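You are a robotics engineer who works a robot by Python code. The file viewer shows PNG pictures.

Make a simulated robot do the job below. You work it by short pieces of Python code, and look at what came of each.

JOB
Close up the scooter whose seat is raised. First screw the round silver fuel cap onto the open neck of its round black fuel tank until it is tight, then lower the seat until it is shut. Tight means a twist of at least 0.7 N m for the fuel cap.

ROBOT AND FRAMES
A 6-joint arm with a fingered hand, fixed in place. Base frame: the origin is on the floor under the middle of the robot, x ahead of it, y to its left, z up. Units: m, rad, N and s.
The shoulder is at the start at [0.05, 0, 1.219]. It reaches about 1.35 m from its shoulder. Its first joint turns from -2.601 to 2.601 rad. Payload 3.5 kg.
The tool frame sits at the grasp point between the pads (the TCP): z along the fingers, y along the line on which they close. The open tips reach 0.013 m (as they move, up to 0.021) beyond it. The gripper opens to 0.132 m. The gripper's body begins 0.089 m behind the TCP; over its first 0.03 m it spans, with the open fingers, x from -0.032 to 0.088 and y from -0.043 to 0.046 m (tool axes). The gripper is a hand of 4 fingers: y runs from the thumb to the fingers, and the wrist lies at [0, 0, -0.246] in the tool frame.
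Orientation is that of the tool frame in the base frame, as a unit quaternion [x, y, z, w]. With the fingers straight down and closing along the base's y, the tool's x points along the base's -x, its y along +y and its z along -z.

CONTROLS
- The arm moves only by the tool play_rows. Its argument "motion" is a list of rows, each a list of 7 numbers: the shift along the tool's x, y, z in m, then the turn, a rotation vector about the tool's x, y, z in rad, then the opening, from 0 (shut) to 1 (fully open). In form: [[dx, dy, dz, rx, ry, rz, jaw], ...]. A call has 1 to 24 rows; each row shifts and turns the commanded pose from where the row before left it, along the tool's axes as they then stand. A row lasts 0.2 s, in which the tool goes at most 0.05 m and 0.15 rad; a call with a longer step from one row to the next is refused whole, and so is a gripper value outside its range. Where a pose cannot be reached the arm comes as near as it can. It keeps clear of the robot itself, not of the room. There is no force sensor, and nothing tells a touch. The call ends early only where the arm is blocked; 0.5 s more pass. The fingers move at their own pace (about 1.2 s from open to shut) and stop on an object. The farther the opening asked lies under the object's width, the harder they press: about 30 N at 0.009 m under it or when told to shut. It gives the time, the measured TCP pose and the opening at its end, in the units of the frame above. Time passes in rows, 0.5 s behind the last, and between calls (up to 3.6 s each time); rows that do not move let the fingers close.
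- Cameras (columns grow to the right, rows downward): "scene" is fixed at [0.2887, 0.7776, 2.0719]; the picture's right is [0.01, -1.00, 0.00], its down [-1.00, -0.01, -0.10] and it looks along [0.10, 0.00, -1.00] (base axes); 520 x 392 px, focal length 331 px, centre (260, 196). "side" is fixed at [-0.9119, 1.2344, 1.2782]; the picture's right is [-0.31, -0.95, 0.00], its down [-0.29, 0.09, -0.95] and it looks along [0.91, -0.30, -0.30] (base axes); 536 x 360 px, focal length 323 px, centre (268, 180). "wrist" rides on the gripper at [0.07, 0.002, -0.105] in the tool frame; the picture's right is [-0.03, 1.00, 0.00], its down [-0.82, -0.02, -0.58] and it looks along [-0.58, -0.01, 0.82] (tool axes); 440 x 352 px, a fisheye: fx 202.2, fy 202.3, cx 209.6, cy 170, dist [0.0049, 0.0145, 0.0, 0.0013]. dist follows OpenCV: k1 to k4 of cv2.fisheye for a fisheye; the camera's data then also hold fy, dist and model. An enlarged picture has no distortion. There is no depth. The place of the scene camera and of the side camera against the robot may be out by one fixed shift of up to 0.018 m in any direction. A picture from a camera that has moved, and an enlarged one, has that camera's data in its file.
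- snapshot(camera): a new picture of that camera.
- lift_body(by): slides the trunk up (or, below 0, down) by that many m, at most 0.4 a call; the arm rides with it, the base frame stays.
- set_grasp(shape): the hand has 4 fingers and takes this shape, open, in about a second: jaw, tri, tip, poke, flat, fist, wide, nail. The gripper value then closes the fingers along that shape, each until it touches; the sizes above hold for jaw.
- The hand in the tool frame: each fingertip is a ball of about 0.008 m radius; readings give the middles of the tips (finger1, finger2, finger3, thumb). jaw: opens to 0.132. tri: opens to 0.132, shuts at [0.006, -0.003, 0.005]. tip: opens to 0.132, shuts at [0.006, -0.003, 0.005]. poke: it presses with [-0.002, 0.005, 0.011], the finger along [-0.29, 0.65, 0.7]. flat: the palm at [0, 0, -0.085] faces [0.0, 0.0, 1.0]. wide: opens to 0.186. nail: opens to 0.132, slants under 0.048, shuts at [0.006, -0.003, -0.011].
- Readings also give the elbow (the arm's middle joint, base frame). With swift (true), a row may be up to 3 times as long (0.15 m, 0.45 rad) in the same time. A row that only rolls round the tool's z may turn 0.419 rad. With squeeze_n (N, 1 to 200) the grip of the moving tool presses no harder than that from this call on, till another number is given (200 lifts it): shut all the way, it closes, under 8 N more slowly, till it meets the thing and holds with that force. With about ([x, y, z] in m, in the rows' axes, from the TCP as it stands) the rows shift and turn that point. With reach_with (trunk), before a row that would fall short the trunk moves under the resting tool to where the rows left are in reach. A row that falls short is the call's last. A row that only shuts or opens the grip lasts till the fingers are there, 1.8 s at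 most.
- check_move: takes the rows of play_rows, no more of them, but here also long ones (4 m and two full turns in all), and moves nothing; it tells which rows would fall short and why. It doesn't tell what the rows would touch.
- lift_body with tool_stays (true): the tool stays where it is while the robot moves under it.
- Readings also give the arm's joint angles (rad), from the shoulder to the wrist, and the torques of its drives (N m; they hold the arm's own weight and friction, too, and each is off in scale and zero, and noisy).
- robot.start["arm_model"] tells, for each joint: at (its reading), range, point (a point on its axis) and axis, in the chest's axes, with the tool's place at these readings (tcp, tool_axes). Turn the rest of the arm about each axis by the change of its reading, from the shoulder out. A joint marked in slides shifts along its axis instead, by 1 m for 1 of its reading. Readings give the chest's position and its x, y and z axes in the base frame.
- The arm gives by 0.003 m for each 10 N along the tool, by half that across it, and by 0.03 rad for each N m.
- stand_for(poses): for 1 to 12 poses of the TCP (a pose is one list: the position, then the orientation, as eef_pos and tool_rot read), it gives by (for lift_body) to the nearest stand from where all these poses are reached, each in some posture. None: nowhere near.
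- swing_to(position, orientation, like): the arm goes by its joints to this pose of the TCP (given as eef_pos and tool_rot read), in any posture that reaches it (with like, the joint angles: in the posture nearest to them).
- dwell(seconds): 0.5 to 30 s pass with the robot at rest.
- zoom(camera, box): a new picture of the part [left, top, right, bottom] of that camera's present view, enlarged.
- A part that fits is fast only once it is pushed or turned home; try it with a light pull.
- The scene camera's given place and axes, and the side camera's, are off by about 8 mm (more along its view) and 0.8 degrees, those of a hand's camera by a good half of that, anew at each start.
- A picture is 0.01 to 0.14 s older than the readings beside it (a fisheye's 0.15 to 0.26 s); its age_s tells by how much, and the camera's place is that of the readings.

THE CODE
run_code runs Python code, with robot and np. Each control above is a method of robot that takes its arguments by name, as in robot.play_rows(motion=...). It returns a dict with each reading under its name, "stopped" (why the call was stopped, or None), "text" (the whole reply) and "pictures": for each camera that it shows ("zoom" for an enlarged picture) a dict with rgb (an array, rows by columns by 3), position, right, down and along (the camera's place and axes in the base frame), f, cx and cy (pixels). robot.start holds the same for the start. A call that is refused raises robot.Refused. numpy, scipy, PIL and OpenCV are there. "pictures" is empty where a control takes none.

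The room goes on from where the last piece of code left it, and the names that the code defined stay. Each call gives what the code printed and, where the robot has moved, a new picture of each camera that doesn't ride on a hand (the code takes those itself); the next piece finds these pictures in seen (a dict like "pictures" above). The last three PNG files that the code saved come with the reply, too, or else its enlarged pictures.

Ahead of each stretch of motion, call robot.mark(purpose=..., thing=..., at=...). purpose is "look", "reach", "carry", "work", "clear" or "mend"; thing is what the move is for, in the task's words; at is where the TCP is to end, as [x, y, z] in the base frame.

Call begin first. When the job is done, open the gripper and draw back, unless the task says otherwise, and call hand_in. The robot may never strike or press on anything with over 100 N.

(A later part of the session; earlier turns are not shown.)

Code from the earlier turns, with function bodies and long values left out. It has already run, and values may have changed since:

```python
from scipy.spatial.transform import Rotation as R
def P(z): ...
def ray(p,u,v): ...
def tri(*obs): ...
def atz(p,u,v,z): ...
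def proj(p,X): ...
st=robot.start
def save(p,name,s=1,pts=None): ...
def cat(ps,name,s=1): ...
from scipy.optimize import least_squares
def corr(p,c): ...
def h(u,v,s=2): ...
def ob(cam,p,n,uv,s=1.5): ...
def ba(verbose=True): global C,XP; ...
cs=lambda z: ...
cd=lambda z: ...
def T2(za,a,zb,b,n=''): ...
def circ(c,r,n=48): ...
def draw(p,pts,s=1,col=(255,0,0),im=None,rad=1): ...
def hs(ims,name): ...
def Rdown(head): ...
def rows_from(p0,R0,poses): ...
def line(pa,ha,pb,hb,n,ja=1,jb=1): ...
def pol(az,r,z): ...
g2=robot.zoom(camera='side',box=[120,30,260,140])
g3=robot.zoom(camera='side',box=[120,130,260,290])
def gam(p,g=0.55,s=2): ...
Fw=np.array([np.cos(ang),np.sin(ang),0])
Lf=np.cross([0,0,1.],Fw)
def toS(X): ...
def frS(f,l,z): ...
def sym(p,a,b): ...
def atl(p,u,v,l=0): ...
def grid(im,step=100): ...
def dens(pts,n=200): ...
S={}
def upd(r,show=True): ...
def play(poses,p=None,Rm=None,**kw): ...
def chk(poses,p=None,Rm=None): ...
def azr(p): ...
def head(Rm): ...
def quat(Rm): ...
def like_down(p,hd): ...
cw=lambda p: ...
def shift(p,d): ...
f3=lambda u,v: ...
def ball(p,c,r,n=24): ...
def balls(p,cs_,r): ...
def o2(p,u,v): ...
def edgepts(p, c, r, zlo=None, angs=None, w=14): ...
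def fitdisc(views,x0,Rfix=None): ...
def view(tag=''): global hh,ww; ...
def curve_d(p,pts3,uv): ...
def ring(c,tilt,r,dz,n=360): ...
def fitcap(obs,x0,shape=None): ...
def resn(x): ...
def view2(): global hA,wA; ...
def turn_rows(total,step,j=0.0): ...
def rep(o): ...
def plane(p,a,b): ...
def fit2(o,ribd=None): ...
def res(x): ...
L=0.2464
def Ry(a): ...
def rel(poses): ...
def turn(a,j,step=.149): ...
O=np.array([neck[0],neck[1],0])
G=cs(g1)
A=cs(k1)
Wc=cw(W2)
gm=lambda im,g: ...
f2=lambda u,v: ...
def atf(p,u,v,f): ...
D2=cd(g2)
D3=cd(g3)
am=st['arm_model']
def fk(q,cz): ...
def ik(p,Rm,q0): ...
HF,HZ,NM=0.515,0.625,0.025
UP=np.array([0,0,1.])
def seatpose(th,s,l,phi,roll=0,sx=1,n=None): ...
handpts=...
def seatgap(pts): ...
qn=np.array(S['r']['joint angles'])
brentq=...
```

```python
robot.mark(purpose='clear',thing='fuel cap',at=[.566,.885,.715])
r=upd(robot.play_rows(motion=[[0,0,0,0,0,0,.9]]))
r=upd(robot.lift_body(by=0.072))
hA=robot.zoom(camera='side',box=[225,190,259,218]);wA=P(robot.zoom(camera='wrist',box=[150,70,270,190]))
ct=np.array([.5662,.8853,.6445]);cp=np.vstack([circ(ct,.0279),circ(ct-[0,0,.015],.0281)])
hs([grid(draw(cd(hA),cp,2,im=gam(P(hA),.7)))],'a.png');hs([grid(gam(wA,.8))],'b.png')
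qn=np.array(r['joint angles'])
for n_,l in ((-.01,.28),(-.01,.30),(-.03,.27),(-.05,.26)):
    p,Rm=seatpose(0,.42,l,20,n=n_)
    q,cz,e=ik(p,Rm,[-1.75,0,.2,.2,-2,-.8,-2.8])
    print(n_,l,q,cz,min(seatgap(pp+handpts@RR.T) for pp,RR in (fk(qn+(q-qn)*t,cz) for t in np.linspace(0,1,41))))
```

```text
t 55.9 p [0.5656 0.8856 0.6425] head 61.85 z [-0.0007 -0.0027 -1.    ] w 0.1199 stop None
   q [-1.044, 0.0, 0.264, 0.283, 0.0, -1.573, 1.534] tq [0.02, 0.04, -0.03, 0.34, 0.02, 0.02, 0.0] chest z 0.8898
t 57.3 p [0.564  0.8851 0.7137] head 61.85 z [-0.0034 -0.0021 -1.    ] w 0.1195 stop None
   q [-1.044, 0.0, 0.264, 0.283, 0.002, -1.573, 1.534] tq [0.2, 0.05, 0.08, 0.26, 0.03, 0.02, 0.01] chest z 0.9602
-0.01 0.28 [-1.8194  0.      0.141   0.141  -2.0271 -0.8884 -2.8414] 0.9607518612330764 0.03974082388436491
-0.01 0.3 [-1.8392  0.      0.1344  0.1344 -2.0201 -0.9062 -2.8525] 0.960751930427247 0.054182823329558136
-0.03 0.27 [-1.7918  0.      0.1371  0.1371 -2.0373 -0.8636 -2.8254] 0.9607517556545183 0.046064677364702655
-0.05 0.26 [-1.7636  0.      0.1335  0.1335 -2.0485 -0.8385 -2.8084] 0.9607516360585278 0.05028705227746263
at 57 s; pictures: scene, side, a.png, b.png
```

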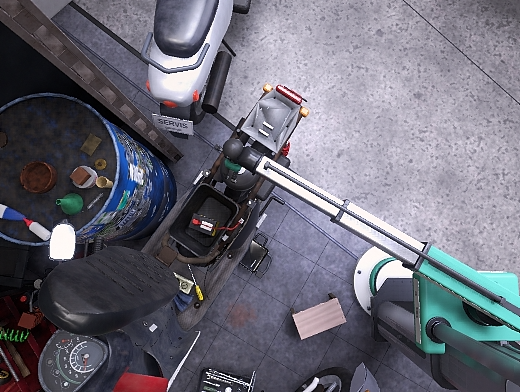

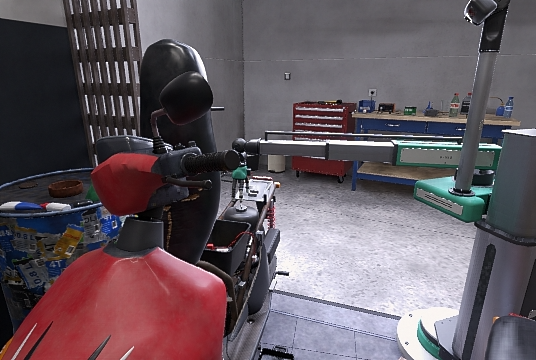

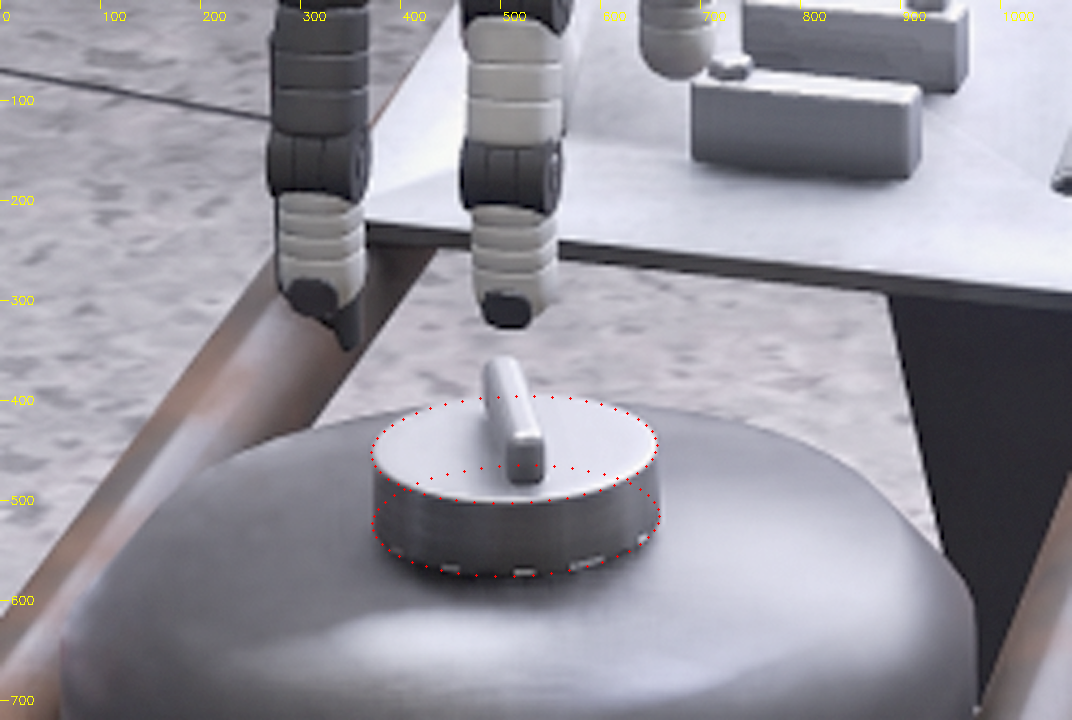

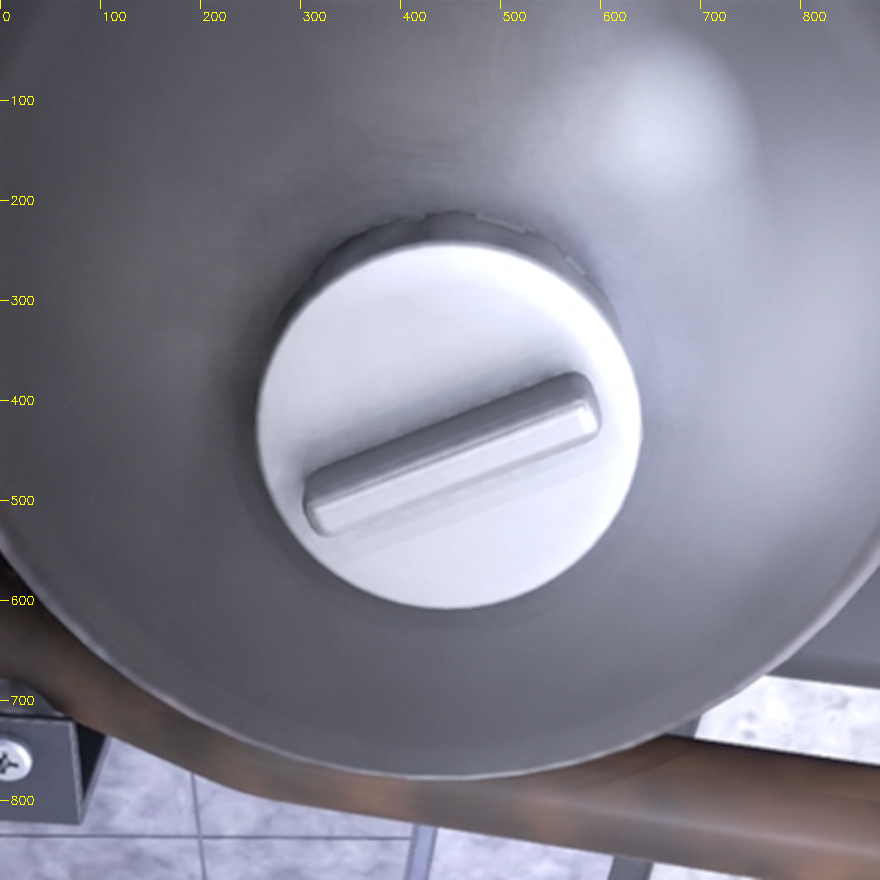

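```python
CZ=0.9607
p,Rm=seatpose(0,.42,.26,20,n=-.05)
q,cz,e=ik(p,Rm,[-1.75,0,.2,.2,-2,-.8,-2.8])
pg=seatpose(0,.42,.06,20)[0]
robot.mark(purpose='reach',thing='seat',at=[float(v) for v in pg])
r=upd(robot.swing_to(position=[float(v) for v in p],orientation=quat(Rm),like=[float(v) for v in q]));print(p,q)
pS,RS=p.copy(),Rm.copy()
WS1=robot.snapshot(camera='wrist')['pictures']['wrist']
WS1z=P(robot.zoom(camera='wrist',box=[130,0,380,260]))
hs([grid(gam(WS1,.6))],'a.png');hs([grid(gam(WS1z,.6))],'b.png')
```

```text
t 63.2 p [0.0345 0.9254 1.045 ] head 236.03 z [0.5234 0.7817 0.339 ] w 0.1194 stop None
   q [-1.765, 0.0, 0.126, 0.141, -2.04, -0.843, -2.815] tq [-0.01, 0.04, 0.29, 0.29, -0.65, -0.42, 0.08] chest z 0.9604
[0.035  0.9261 1.045 ] [-1.7636  0.      0.1335  0.1335 -2.0485 -0.8385 -2.8084]
at 63 s; pictures: scene, side, a.png, b.png
```

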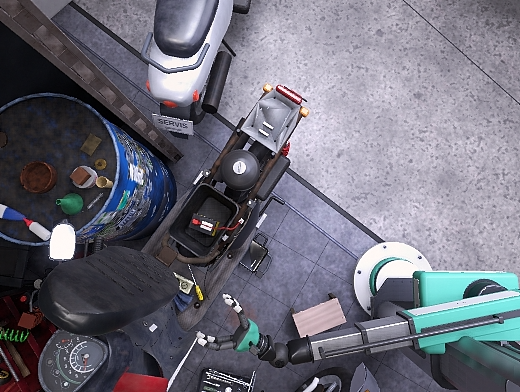

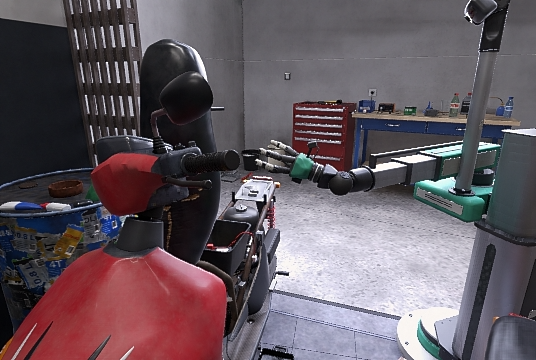

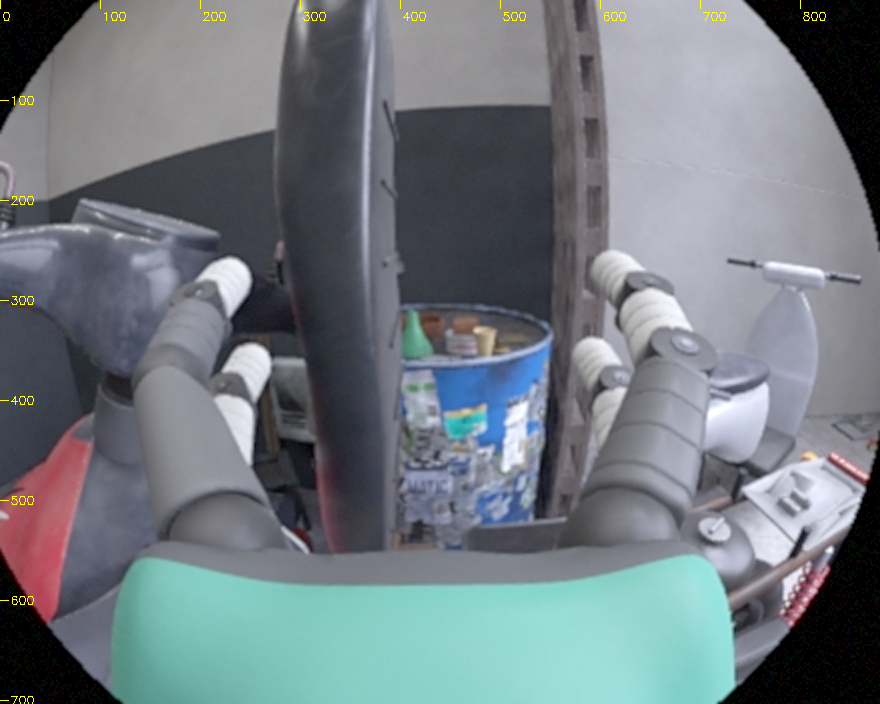

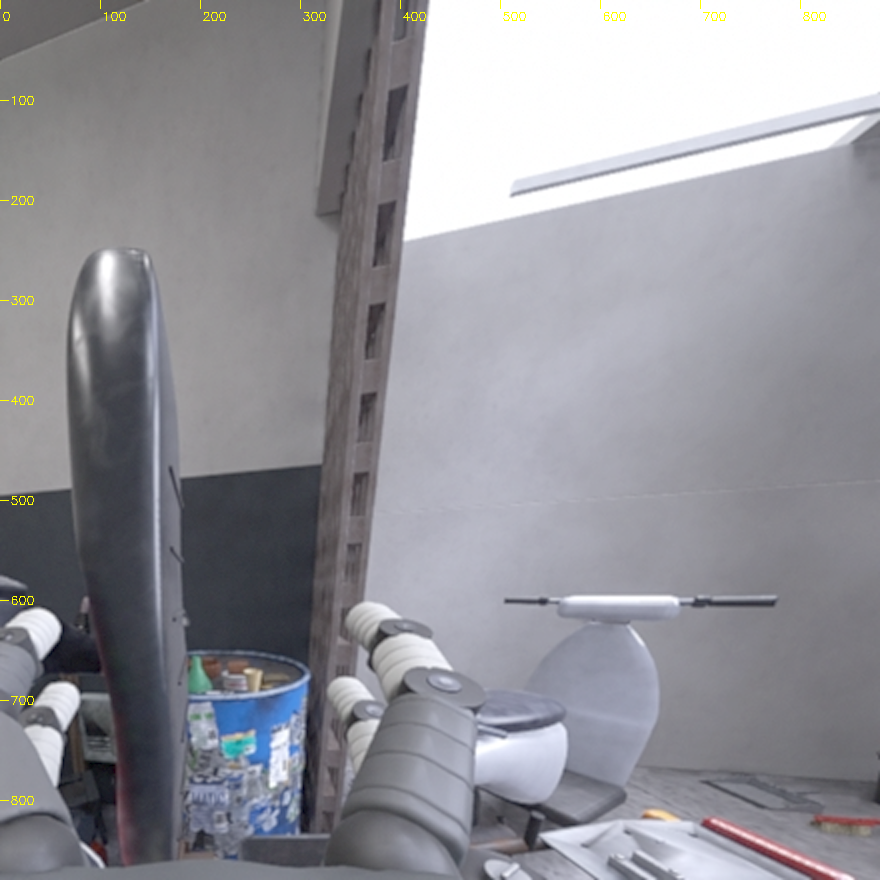

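```python
WS2=P(robot.zoom(camera='wrist',box=[130,35,230,150]));WS3=P(robot.zoom(camera='wrist',box=[130,130,230,250]))
hs([grid(gam(WS2,.55)),grid(gam(WS3,.5))],'a.png')
```

```text
at 63 s; pictures: a.png
```

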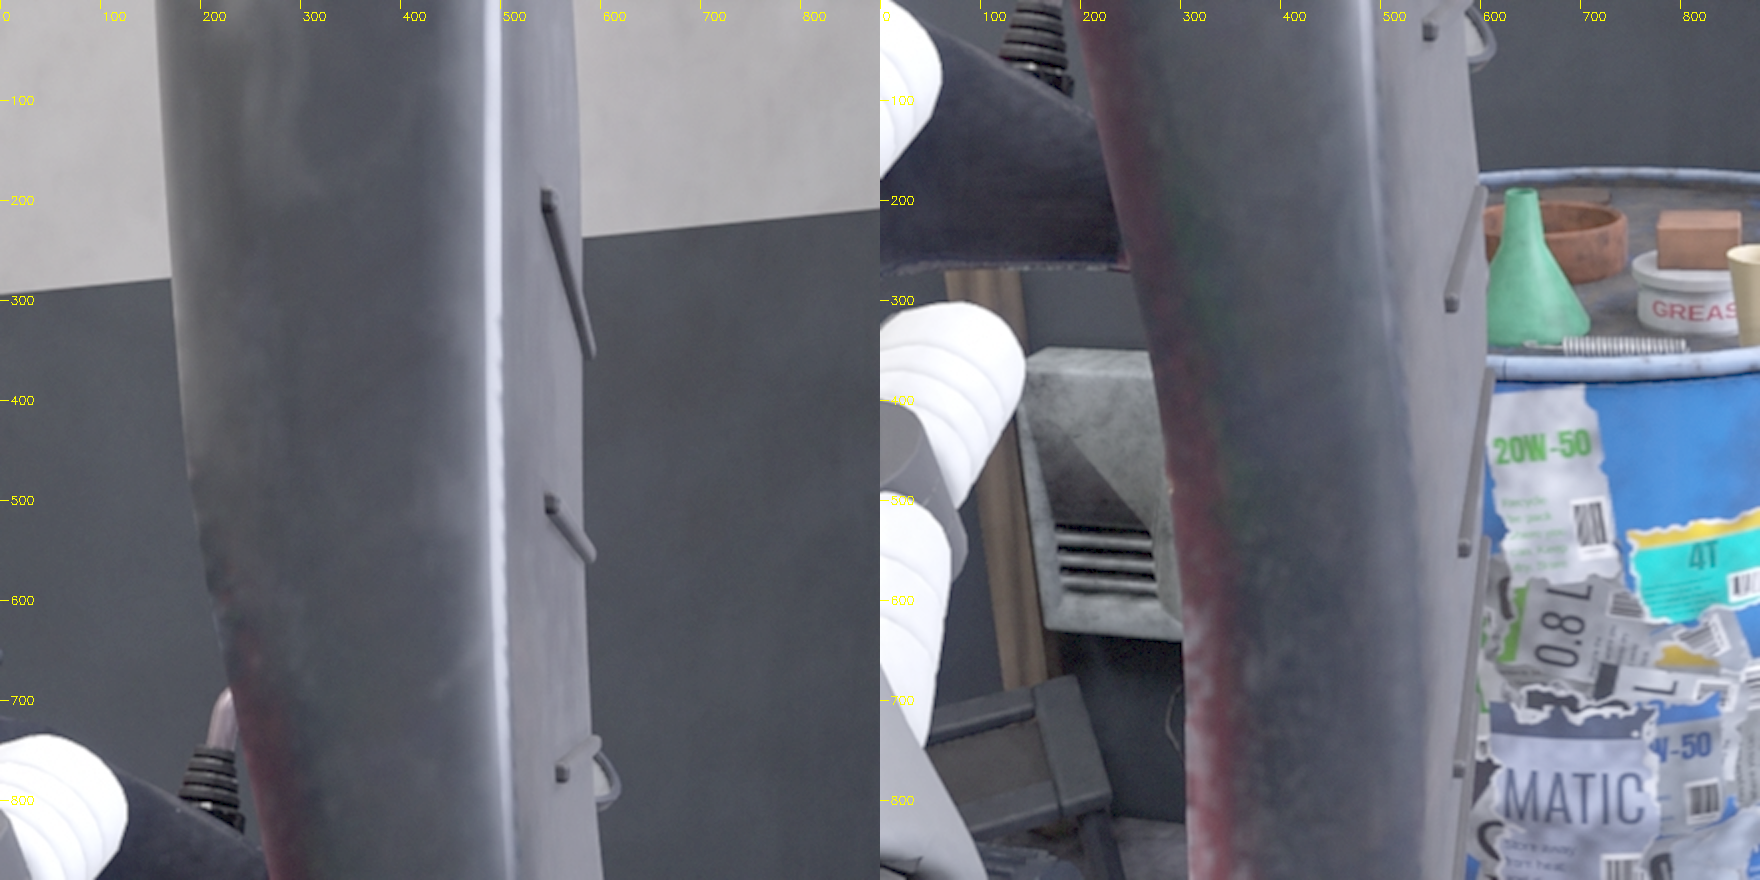

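```python
a2,a3=cw(WS2),cw(WS3);print('cam',toS(a2['position']))
for (w,b),a in zip([(a2,(549,200)),(a2,(551,504)),(a2,(562,773)),(a3,(571,303)),(a3,(584,548)),(a3,(579,770))],[(671,455),(731,429),(786,404),(836,376),(879,354),(911,344)]):
    X,e=tri((G,*h(*a)),(w,*h(*b)));print('rib near',toS(X),round(e[0],4))
for (w,b),a in zip([(a2,(590,352)),(a2,(590,556)),(a2,(595,742)),(a3,(602,190)),(a3,(610,372))],[(369,238),(453,230),(527,218),(595,203),(652,192)]):
    X,e=tri((G,*h(*a)),(w,*h(*b)));print('rib far',toS(X),round(e[0],4))
print('underside edge (highlight), at l=.09,.11')
for w,b in [(a2,(493,20)),(a2,(493,250)),(a2,(495,500)),(a2,(505,780)),(a3,(510,330)),(a3,(540,600))]:
    print(atl(w,*h(*b),.09),atl(w,*h(*b),.11))
print('top outline at l=.02,.06')
for w,b in [(a2,(157,20)),(a2,(172,280)),(a2,(195,520)),(a2,(232,690)),(a3,(250,270)),(a3,(290,490)),(a3,(305,650)),(a3,(310,860))]:
    print(atl(w,*h(*b),.02),atl(w,*h(*b),.06))
z_=cw(WS1z)
print('tip',[atl(z_,*h(*b),0) for b in [(148,252),(100,250),(75,290),(67,350)]])
print('side outline')
for p,u,v in [(D2,620,215),(D2,650,340),(D2,675,530),(D2,697,715),(D3,655,100),(D3,674,230)]:
    print(atf(p,*h(u,v),.505),atf(p,*h(u,v),.52))
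print('scene outline')
for u,v in [(450,575),(560,568),(700,525),(850,475),(965,425)]: print(atf(G,*h(u,v),.50),atf(G,*h(u,v),.505))
```

```text
cam [0.4639 0.3919 1.0779]
rib near [0.4907 0.0531 1.1889] 0.0001
rib near [0.4932 0.0529 1.119 ] 0.0003
rib near [0.4934 0.0534 1.0494] 0.0
rib near [0.491  0.0528 0.9788] 0.0
rib near [0.4901 0.0526 0.9082] 0.0001
rib near [0.4945 0.0528 0.8378] 0.0004
rib far [ 0.4901 -0.0966  1.189 ] 0.0003
rib far [ 0.4927 -0.0959  1.1185] 0.0003
rib far [ 0.4929 -0.0957  1.0488] 0.0001
rib far [ 0.4901 -0.0954  0.9786] 0.0002
rib far [ 0.4893 -0.0959  0.9077] 0.0002
underside edge (highlight), at l=.09,.11
[0.4983 0.09   1.2106] [0.496  0.11   1.2018]
[0.5008 0.09   1.1674] [0.4983 0.11   1.1615]
[0.5033 0.09   1.1157] [0.5007 0.11   1.1132]
[0.5045 0.09   1.051 ] [0.5018 0.11   1.0528]
[0.5026 0.09   0.9834] [0.5    0.11   0.9896]
[0.4987 0.09   0.9129] [0.4964 0.11   0.9239]
top outline at l=.02,.06
[0.5943 0.02   1.2432] [0.5803 0.06   1.2254]
[0.5983 0.02   1.1826] [0.5838 0.06   1.1714]
[0.5996 0.02   1.1208] [0.585  0.06   1.1162]
[0.5944 0.02   1.073 ] [0.5804 0.06   1.0736]
[0.5849 0.02   0.9808] [0.5719 0.06   0.9912]
[0.5799 0.02   0.9126] [0.5674 0.06   0.9303]
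[0.5803 0.02   0.8588] [0.5678 0.06   0.8824]
[0.5857 0.02   0.7823] [0.5726 0.06   0.8141]
tip [array([0.5087, 0.    , 1.3834]), array([0.5534, 0.    , 1.3857]), array([0.5804, 0.    , 1.3575]), array([0.5942, 0.    , 1.3115])]
side outline
[0.505  0.077  1.3075] [0.52   0.0842 1.3067]
[0.505  0.0883 1.254 ] [0.52   0.0954 1.2541]
[0.505  0.0958 1.1694] [0.52   0.1027 1.1709]
[0.505  0.1023 1.083 ] [0.52   0.1091 1.0859]
[0.505  0.1063 1.0421] [0.52   0.113  1.0456]
[0.505  0.1161 0.9474] [0.52   0.1227 0.9525]
scene outline
[0.5    0.0523 1.3536] [0.505  0.0494 1.3427]
[0.5    0.0688 1.3041] [0.505  0.0661 1.2925]
[0.5    0.0812 1.2039] [0.505  0.0788 1.1908]
[0.5    0.0973 1.0571] [0.505  0.0951 1.0418]
[0.5    0.1087 0.8872] [0.505  0.1067 0.8692]
at 63 s; pictures: none, as the robot has not moved
```

```python
NM=0.024
def sm(t): t=np.clip(t,0,1);return t*t*(3-2*t)
N=9;ps=[]
for k in range(1,N+1):
    t=k/N;u=1-(1-t)**1.35
    l=.26+(.064-.26)*u;n=-.05+(NM+.05)*(1-(1-min(1,u/.62))**2)
    p,Rm=seatpose(0,.42,l,20,n=n);ps.append((p,Rm,1.0 if k<=6 else (.92,.83,.745)[k-7]));print(toS(p))
c=chk(ps,pS,RS);print(c)
if c.startswith('every'):
    robot.mark(purpose='reach',thing='seat',at=[float(v) for v in ps[-1][0]])
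    r=play(ps,pS,RS);print(toS(S['p']),r['fingertips'],[l for l in r['text'].split('\n') if 'reach' in l])
    pS,RS=ps[-1][0],ps[-1][1]
    W=robot.snapshot(camera='wrist')['pictures']['wrist']
    zs=robot.zoom(camera='scene',box=[110,260,230,370]);zd=robot.zoom(camera='side',box=[160,110,290,210])
    hs([grid(gam(W,.6))],'a.png');hs([gam(P(zs),.6,1.5),gam(P(zd),.6,1.5)],'b.png')
```

```text
[0.4959 0.2312 1.045 ]
[0.5177 0.2036 1.045 ]
[0.5314 0.1774 1.045 ]
[0.538  0.1526 1.045 ]
[0.539  0.1296 1.045 ]
[0.539  0.1085 1.045 ]
[0.539  0.0897 1.045 ]
[0.539  0.0741 1.045 ]
[0.539 0.064 1.045]
every row is in reach
t 65.4 p [0.0834 1.1312 1.0455] head 236.12 z [0.5173 0.7852 0.3403] w 0.1049 stop None
   q [-1.672, 0.0, 0.223, 0.239, -2.091, -0.752, -2.751] tq [0.41, 0.05, 0.69, 0.7, -0.72, -0.37, 0.08] chest z 0.9604
[0.5382 0.0624 1.0455] [[0.0179, 0.0584, 0.0059], [-0.0185, 0.0583, 0.006], [-0.0188, -0.058, 0.006], [0.0192, -0.0598, 0.0063]] []
at 65 s; pictures: scene, side, a.png, b.png
```

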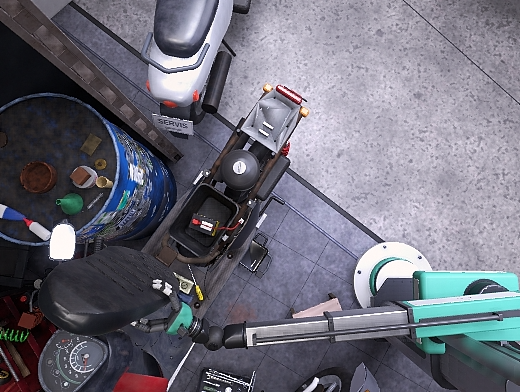

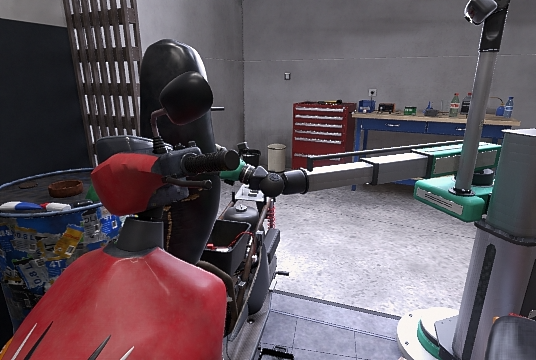

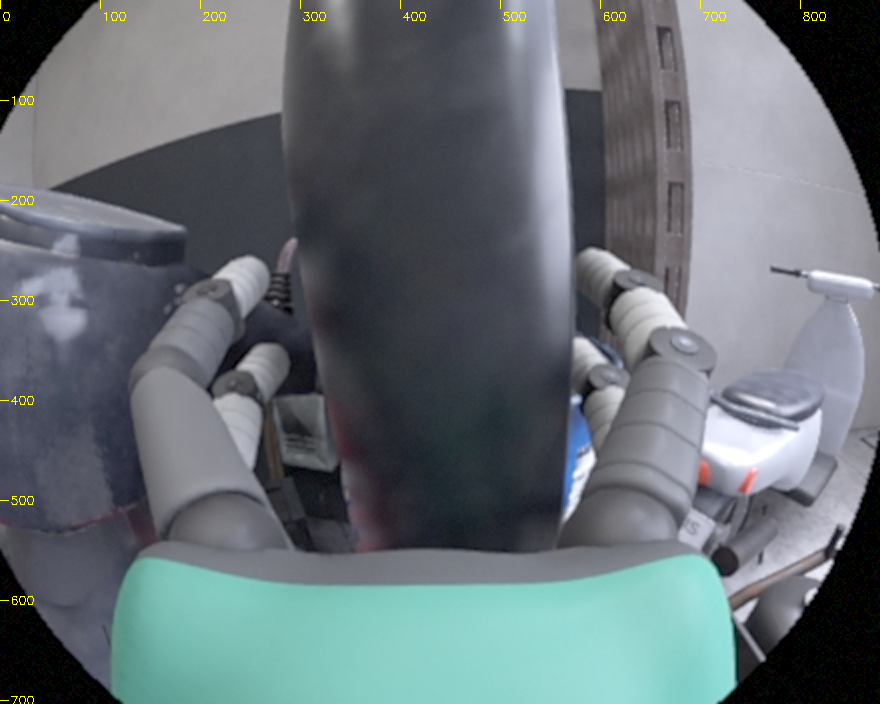

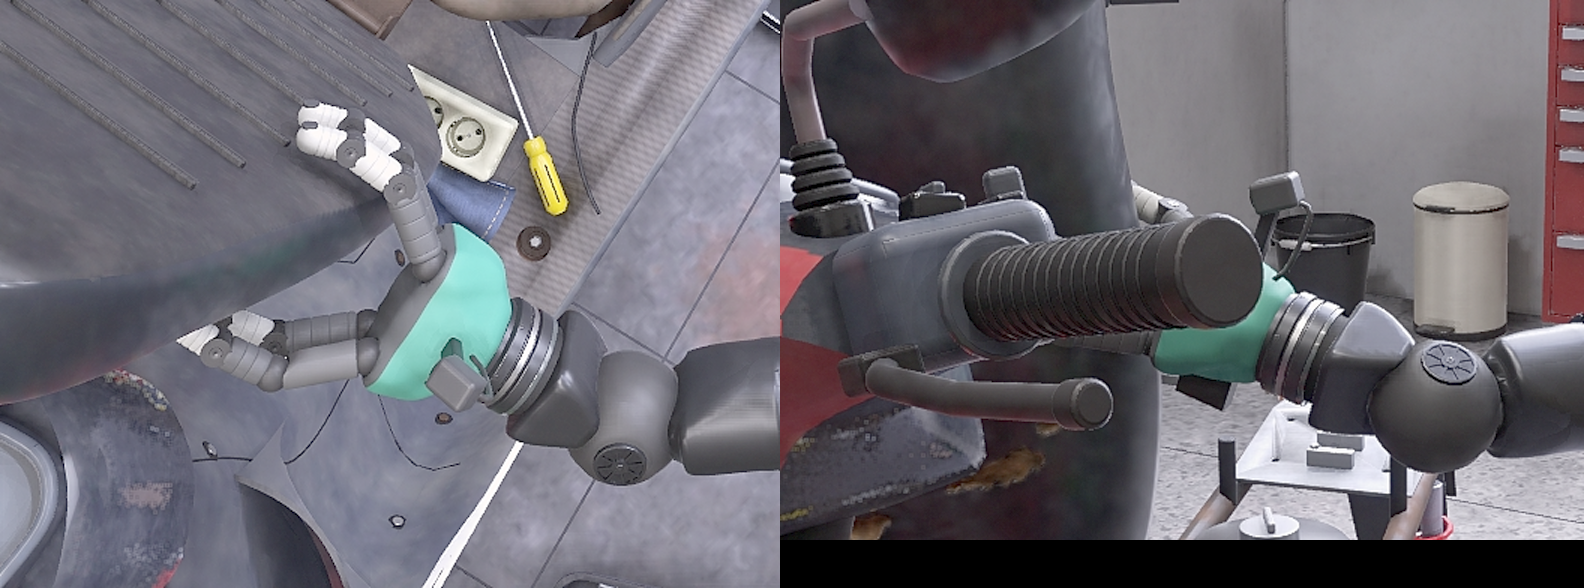

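```python
zw=(pS-L*RS[:,2])[2];THE=56.
def sweep(th):
    k=th/THE;phi=20-13*k**2;roll=14*k**3;l=.064-.005*k
    f=lambda s:seatpose(th,s,l,phi,roll=roll)
    s=brentq(lambda s:(f(s)[0]-L*f(s)[1][:,2])[2]-zw,.2,1.5);return (*f(s),s)
ths=[0.8,2.3,4.5,7,10,13,16,19,22,25,27.5,29]
ps=[(*sweep(t)[:2],0.70) for t in ths]
print([round(sweep(t)[2],3) for t in (0,10,20,29,40,50,56)])
c=chk(ps,pS,RS);print(c)
def seatview():
    global W,zs,zd
    W=robot.snapshot(camera='wrist')['pictures']['wrist']
    zs=robot.zoom(camera='scene',box=[90,110,350,330]);zd=robot.zoom(camera='side',box=[150,50,370,280])
    hs([grid(gam(W,.6))],'a.png');hs([gam(P(zs),.6,1.5),gam(P(zd),.6,1.5)],'b.png')
if c.startswith('every'):
    robot.mark(purpose='work',thing='seat',at=[float(v) for v in sweep(THE)[0]])
    r=play(ps,pS,RS);print(toS(S['p']),toS(ps[-1][0]),r['fingertips'],[l for l in r['text'].split('\n') if 'reach' in l])
    pS,RS=ps[-1][0],ps[-1][1]
    seatview()
```

```text
[0.42, 0.419, 0.426, 0.439, 0.471, 0.526, 0.583]
every row is in reach
t 68.4 p [0.2636 1.0126 1.018 ] head 297.02 z [0.6588 0.7133 0.239 ] w 0.0951 stop None
   q [-1.508, 0.0, 0.171, 0.187, -1.948, -0.719, -2.278] tq [-5.07, 0.04, 2.47, 2.69, -2.59, 0.12, -0.28] chest z 0.9609
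[0.3225 0.0614 1.018 ] [0.323  0.0614 1.0208] [[0.0177, 0.0572, 0.0049], [-0.0184, 0.0573, 0.0046], [-0.0178, -0.0539, 0.0043], [0.0193, -0.0538, 0.0056]] []
at 68 s; pictures: scene, side, a.png, b.png
```

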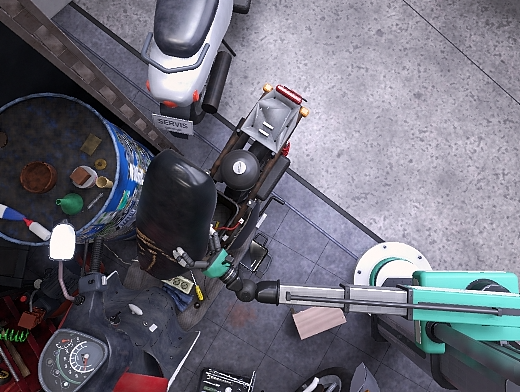

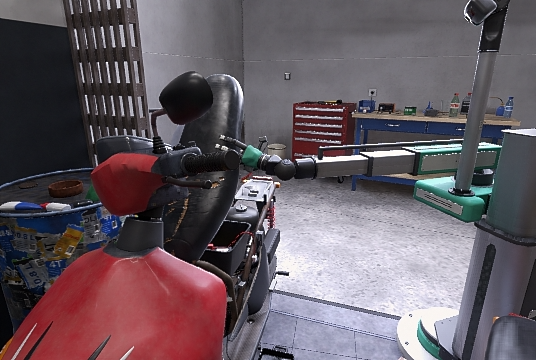

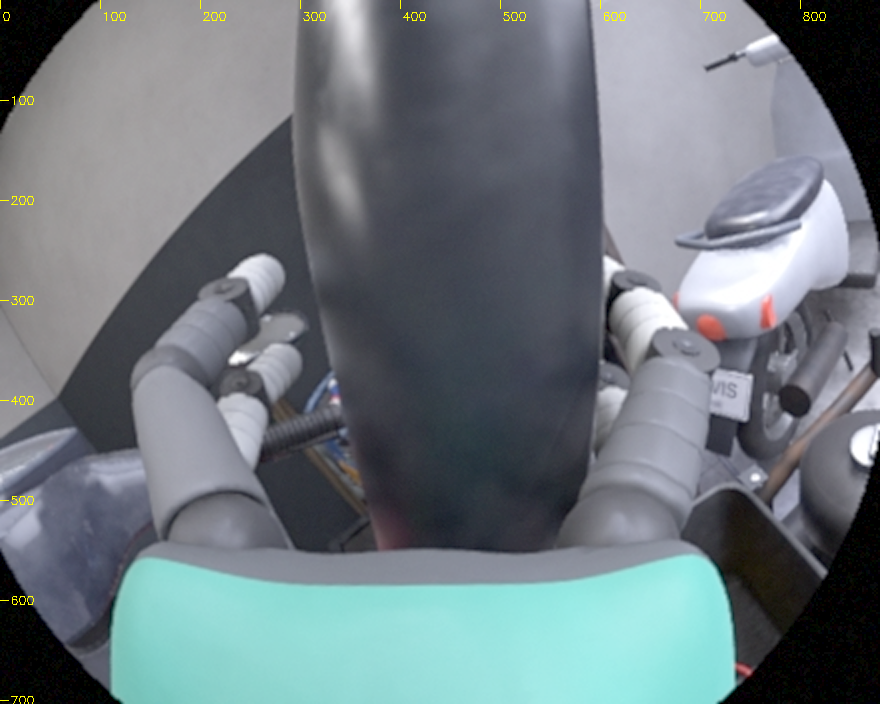

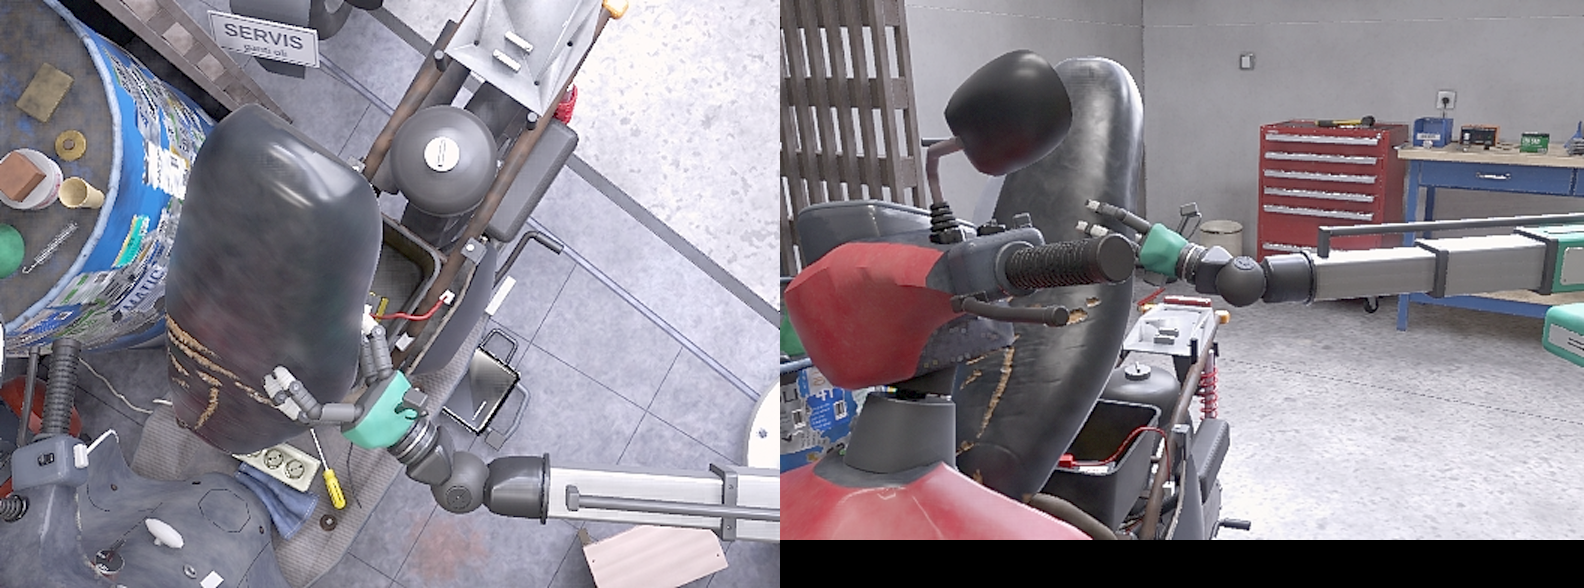

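```python
ths=[30.2,32.3,35,37.7,40.3,42.8,45.1,47.3,49.3,51.1,52.8,54.2,55.3,56]
ps=[(*sweep(t)[:2],0.70 if t<40 else 0.73) for t in ths]
print(np.round([np.linalg.norm(a[0]-b[0]) for a,b in zip(ps,ps[1:])],3),np.round([R.from_matrix(a[1].T@b[1]).magnitude() for a,b in zip(ps,ps[1:])],3))
c=chk(ps,pS,RS);print(c)
if c.startswith('every'):
    robot.mark(purpose='work',thing='seat',at=[float(v) for v in sweep(THE)[0]])
    r=play(ps,pS,RS);print(toS(S['p']),toS(ps[-1][0]),r['fingertips'],[l for l in r['text'].split('\n') if 'reach' in l])
    pS,RS=ps[-1][0],ps[-1][1]
    seatview()
```

```text
[0.017 0.023 0.024 0.024 0.024 0.023 0.024 0.023 0.022 0.022 0.02  0.016
 0.011] [0.046 0.061 0.064 0.064 0.063 0.06  0.06  0.056 0.052 0.05  0.043 0.034
 0.022]
every row is in reach
t 71.7 p [0.4964 0.8608 0.9698] head 319.16 z [0.6436 0.7645 0.0369] w 0.0956 stop None
   q [-1.166, 0.0, 0.119, 0.133, -1.707, -0.297, -1.78] tq [1.45, 0.04, 0.28, 0.4, -1.45, -0.78, -0.15] chest z 0.961
[0.0446 0.059  0.9698] [0.045 0.059 0.971] [[0.0177, 0.0526, 0.0052], [-0.0175, 0.059, 0.0042], [-0.0178, -0.0561, 0.0044], [0.0185, -0.0557, 0.0066]] []
at 72 s; pictures: scene, side, a.png, b.png
```

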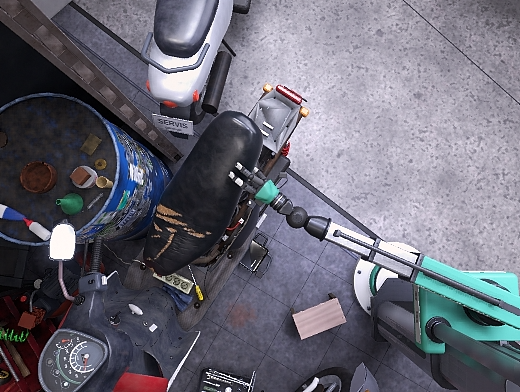

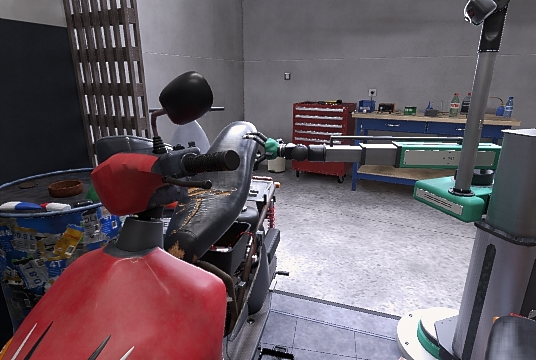

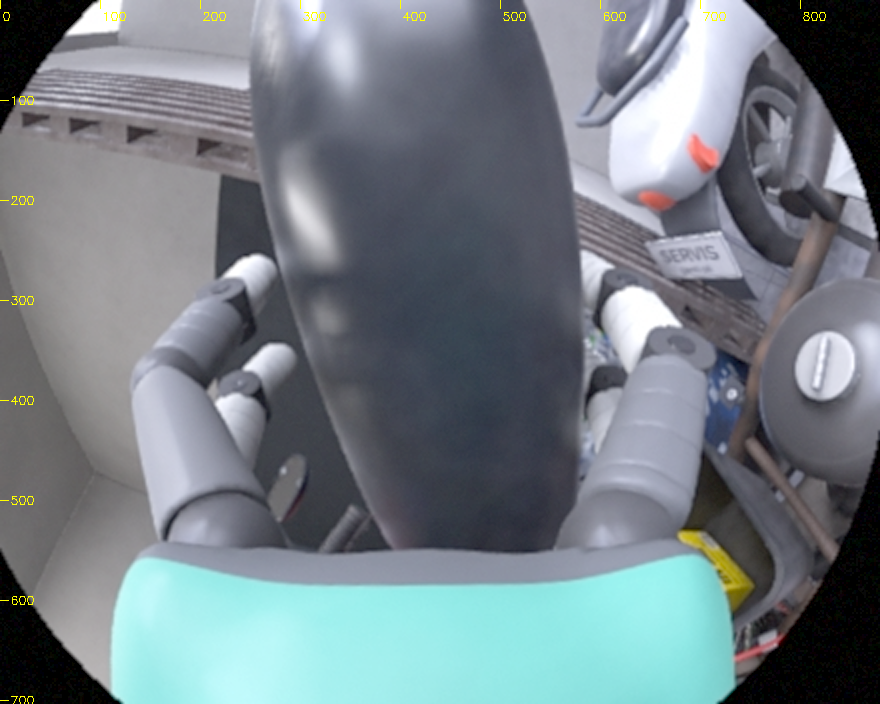

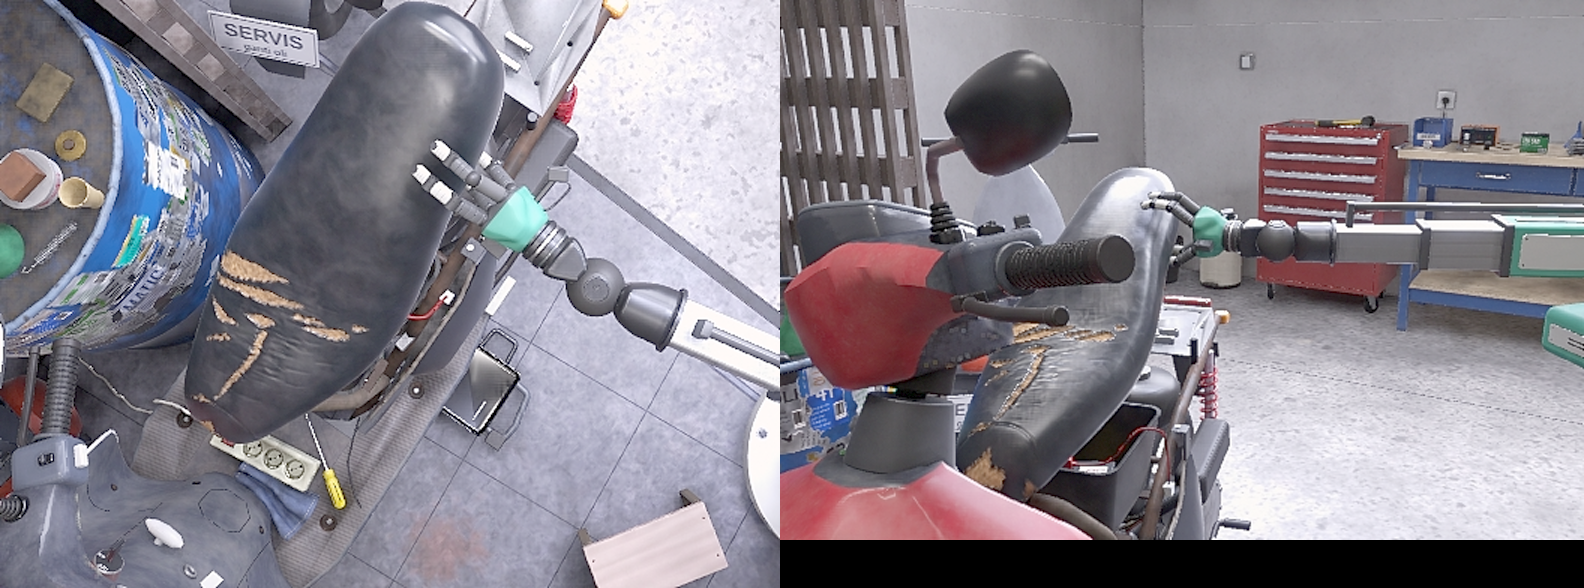

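```python
tp=toS(S['p']+np.array(r['fingertips'])@S['R'].T);print(tp)
kn=toS(S['p']+np.array([[.018,.066,-.015],[-.018,.066,-.015],[.018,.061,-.047],[-.018,.061,-.047]])@S['R'].T);print(kn)
def under(f,th,n=-.017):
    t=np.radians(th);s=(HF-f+n*np.cos(t))/np.sin(t);return HZ+s*np.cos(t)+n*np.sin(t)
for th in (57,70,78,81,83.6):
    dz=min(under(q_[0],th)-.008/np.sin(np.radians(th))-q_[2] for q_ in tp[:2]);print(th,round(dz,4),'lowest tip/knuckle',(tp[:2,2]+dz-.008).min().round(3),(kn[:,2]+dz-.009).round(3))
```

```text
[[0.0098 0.0561 0.9264]
 [0.0407 0.053  0.9085]
 [0.0796 0.0524 1.0169]
 [0.0452 0.0545 1.0287]]
[[0.0073 0.0763 0.9131]
 [0.0409 0.072  0.9011]
 [0.0126 0.108  0.9166]
 [0.0462 0.1038 0.9046]]
57 -0.0053 lowest tip/knuckle 0.895 [0.899 0.887 0.902 0.89 ]
70 -0.1441 lowest tip/knuckle 0.756 [0.76  0.748 0.764 0.752]
78 -0.2195 lowest tip/knuckle 0.681 [0.685 0.673 0.688 0.676]
81 -0.2466 lowest tip/knuckle 0.654 [0.657 0.645 0.661 0.649]
83.6 -0.2698 lowest tip/knuckle 0.631 [0.634 0.622 0.638 0.626]
at 72 s; pictures: none, as the robot has not moved
```

```python
robot.mark(purpose='work',thing='seat',at=[.4964,.8608,.70])
r=upd(robot.lift_body(by=-0.258));print(r['fingertips'])
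r=upd(robot.dwell(seconds=0.5));print(r['fingertips'])
def seatview2():
    global W,zs,zd,Wz
    W=robot.snapshot(camera='wrist')['pictures']['wrist']
    zs=robot.zoom(camera='scene',box=[130,70,350,300]);zd=robot.zoom(camera='side',box=[190,160,310,270])
    hs([grid(gam(W,.5))],'a.png');hs([gam(P(zs),.6,1.5)],'b.png');hs([grid(gam(P(zd),.6,2))],'c.png')
seatview2()
```

```text
t 75.2 p [0.4999 0.8583 0.7131] head 318.84 z [0.647  0.7614 0.0399] w 0.0896 stop None
   q [-1.164, 0.0, 0.119, 0.133, -1.709, -0.302, -1.777] tq [-4.39, 0.03, 1.06, 1.14, -0.27, 1.11, -0.34] chest z 0.7033
[[0.0182, 0.0482, 0.0076], [-0.0175, 0.0428, 0.0057], [-0.0176, -0.064, 0.0039], [0.0192, -0.0566, 0.0066]]
t 75.8 p [0.4988 0.8602 0.7138] head 318.95 z [0.6448 0.7631 0.0433] w 0.0958 stop None
   q [-1.166, 0.0, 0.119, 0.133, -1.712, -0.3, -1.77] tq [-2.77, 0.01, 0.12, 0.3, -0.07, 0.9, -0.45] chest z 0.7032
[[0.0185, 0.0516, 0.0073], [-0.0185, 0.055, 0.0049], [-0.0182, -0.0629, 0.004], [0.0177, -0.0564, 0.0041]]
at 76 s; pictures: scene, side, a.png, b.png, c.png
```

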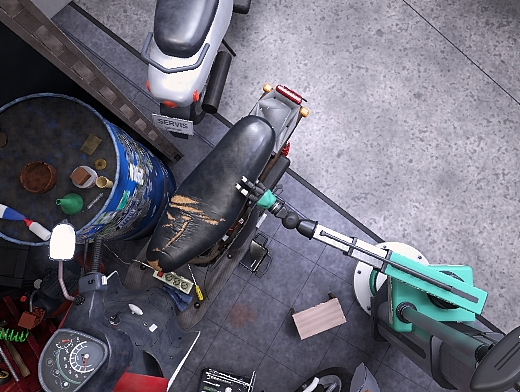

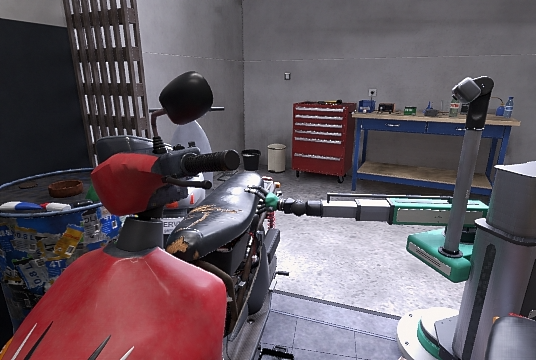

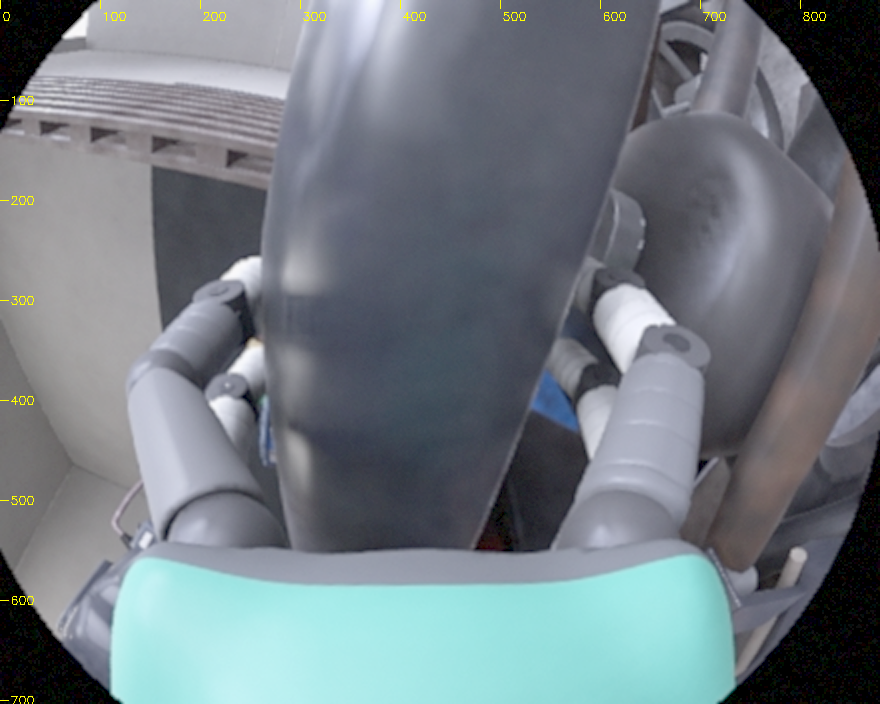

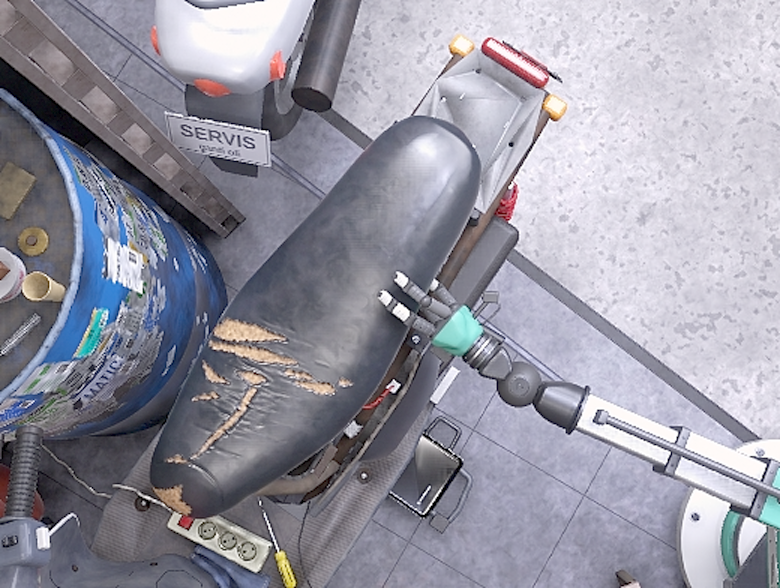

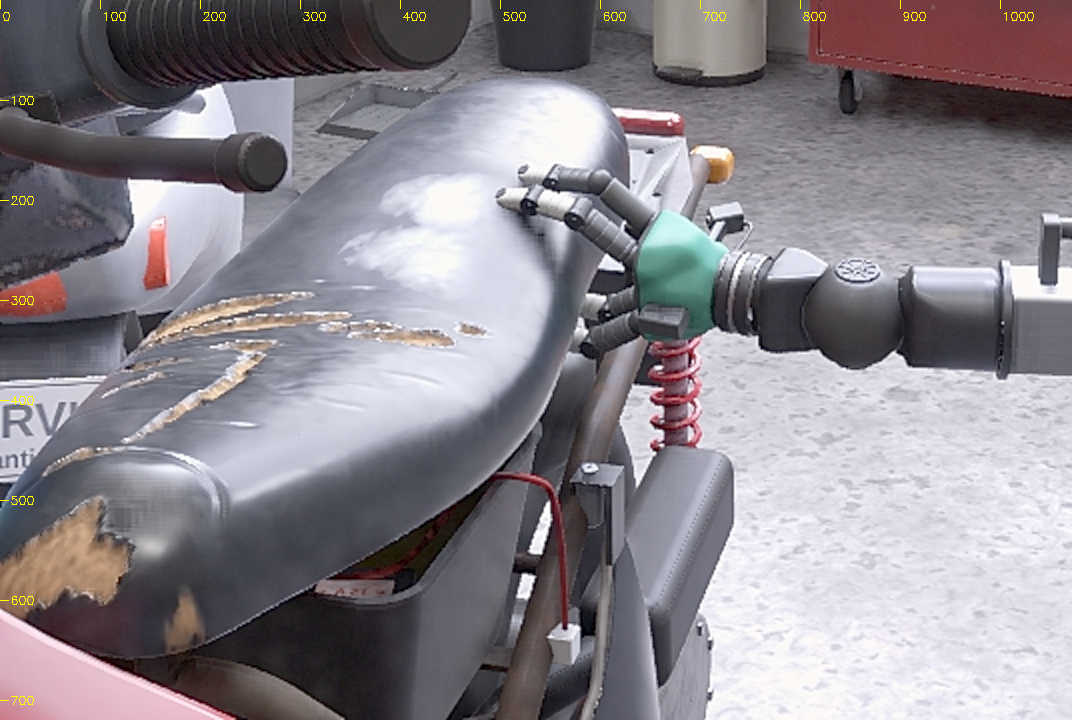

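```python
tp=toS(S['p']+np.array(r['fingertips'])@S['R'].T);print(tp)
Wk=cw(W);print('cam',toS(Wk['position']))
for u,v in [(660,0),(635,110),(610,190),(580,280),(545,360),(510,460),(475,545)]:
    print(atl(Wk,*h(u,v),.09),atl(Wk,*h(u,v),.105))
print('model underside at 83.6:',[(f,round(under(f,83.6,-.013),3)) for f in (-.1,-.05,0,.05,.1)])
Wz=P(robot.zoom(camera='wrist',box=[270,0,400,150]))
pts=np.array([XP['postL'],XP['postR'],XP['bo1'],XP['bo2']]);print(proj(Wk,pts)*2)
zs=robot.zoom(camera='scene',box=[240,100,310,170])
hs([grid(gam(Wz,.45))],'a.png');hs([grid(gam(P(zs),.6))],'b.png')
```

```text
[[0.0071 0.0531 0.6714]
 [0.0409 0.0509 0.656 ]
 [0.0795 0.0522 0.7674]
 [0.0437 0.0565 0.773 ]]
cam [-0.0166  0.1803  0.7332]
[-0.0717  0.09    0.6938] [-0.0625  0.105   0.7003]
[-0.0425  0.09    0.6904] [-0.0382  0.105   0.6975]
[-0.0221  0.09    0.6887] [-0.0212  0.105   0.6961]
[0.0012 0.09   0.6862] [-0.0018  0.105   0.694 ]
[0.0249 0.09   0.6847] [0.018  0.105  0.6928]
[0.0618 0.09   0.6779] [0.0488 0.105  0.6871]
[0.1106 0.09   0.6691] [0.0895 0.105  0.6797]
model underside at 83.6: [(-0.1, np.float64(0.681)), (-0.05, np.float64(0.675)), (0, np.float64(0.67)), (0.05, np.float64(0.664)), (0.1, np.float64(0.658))]
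[[ 554.9609   17.6477]
 [ 753.4901 -125.1586]
 [ 664.4764  -83.8791]
 [ 703.3076 -170.3546]]
at 76 s; pictures: a.png, b.png
```

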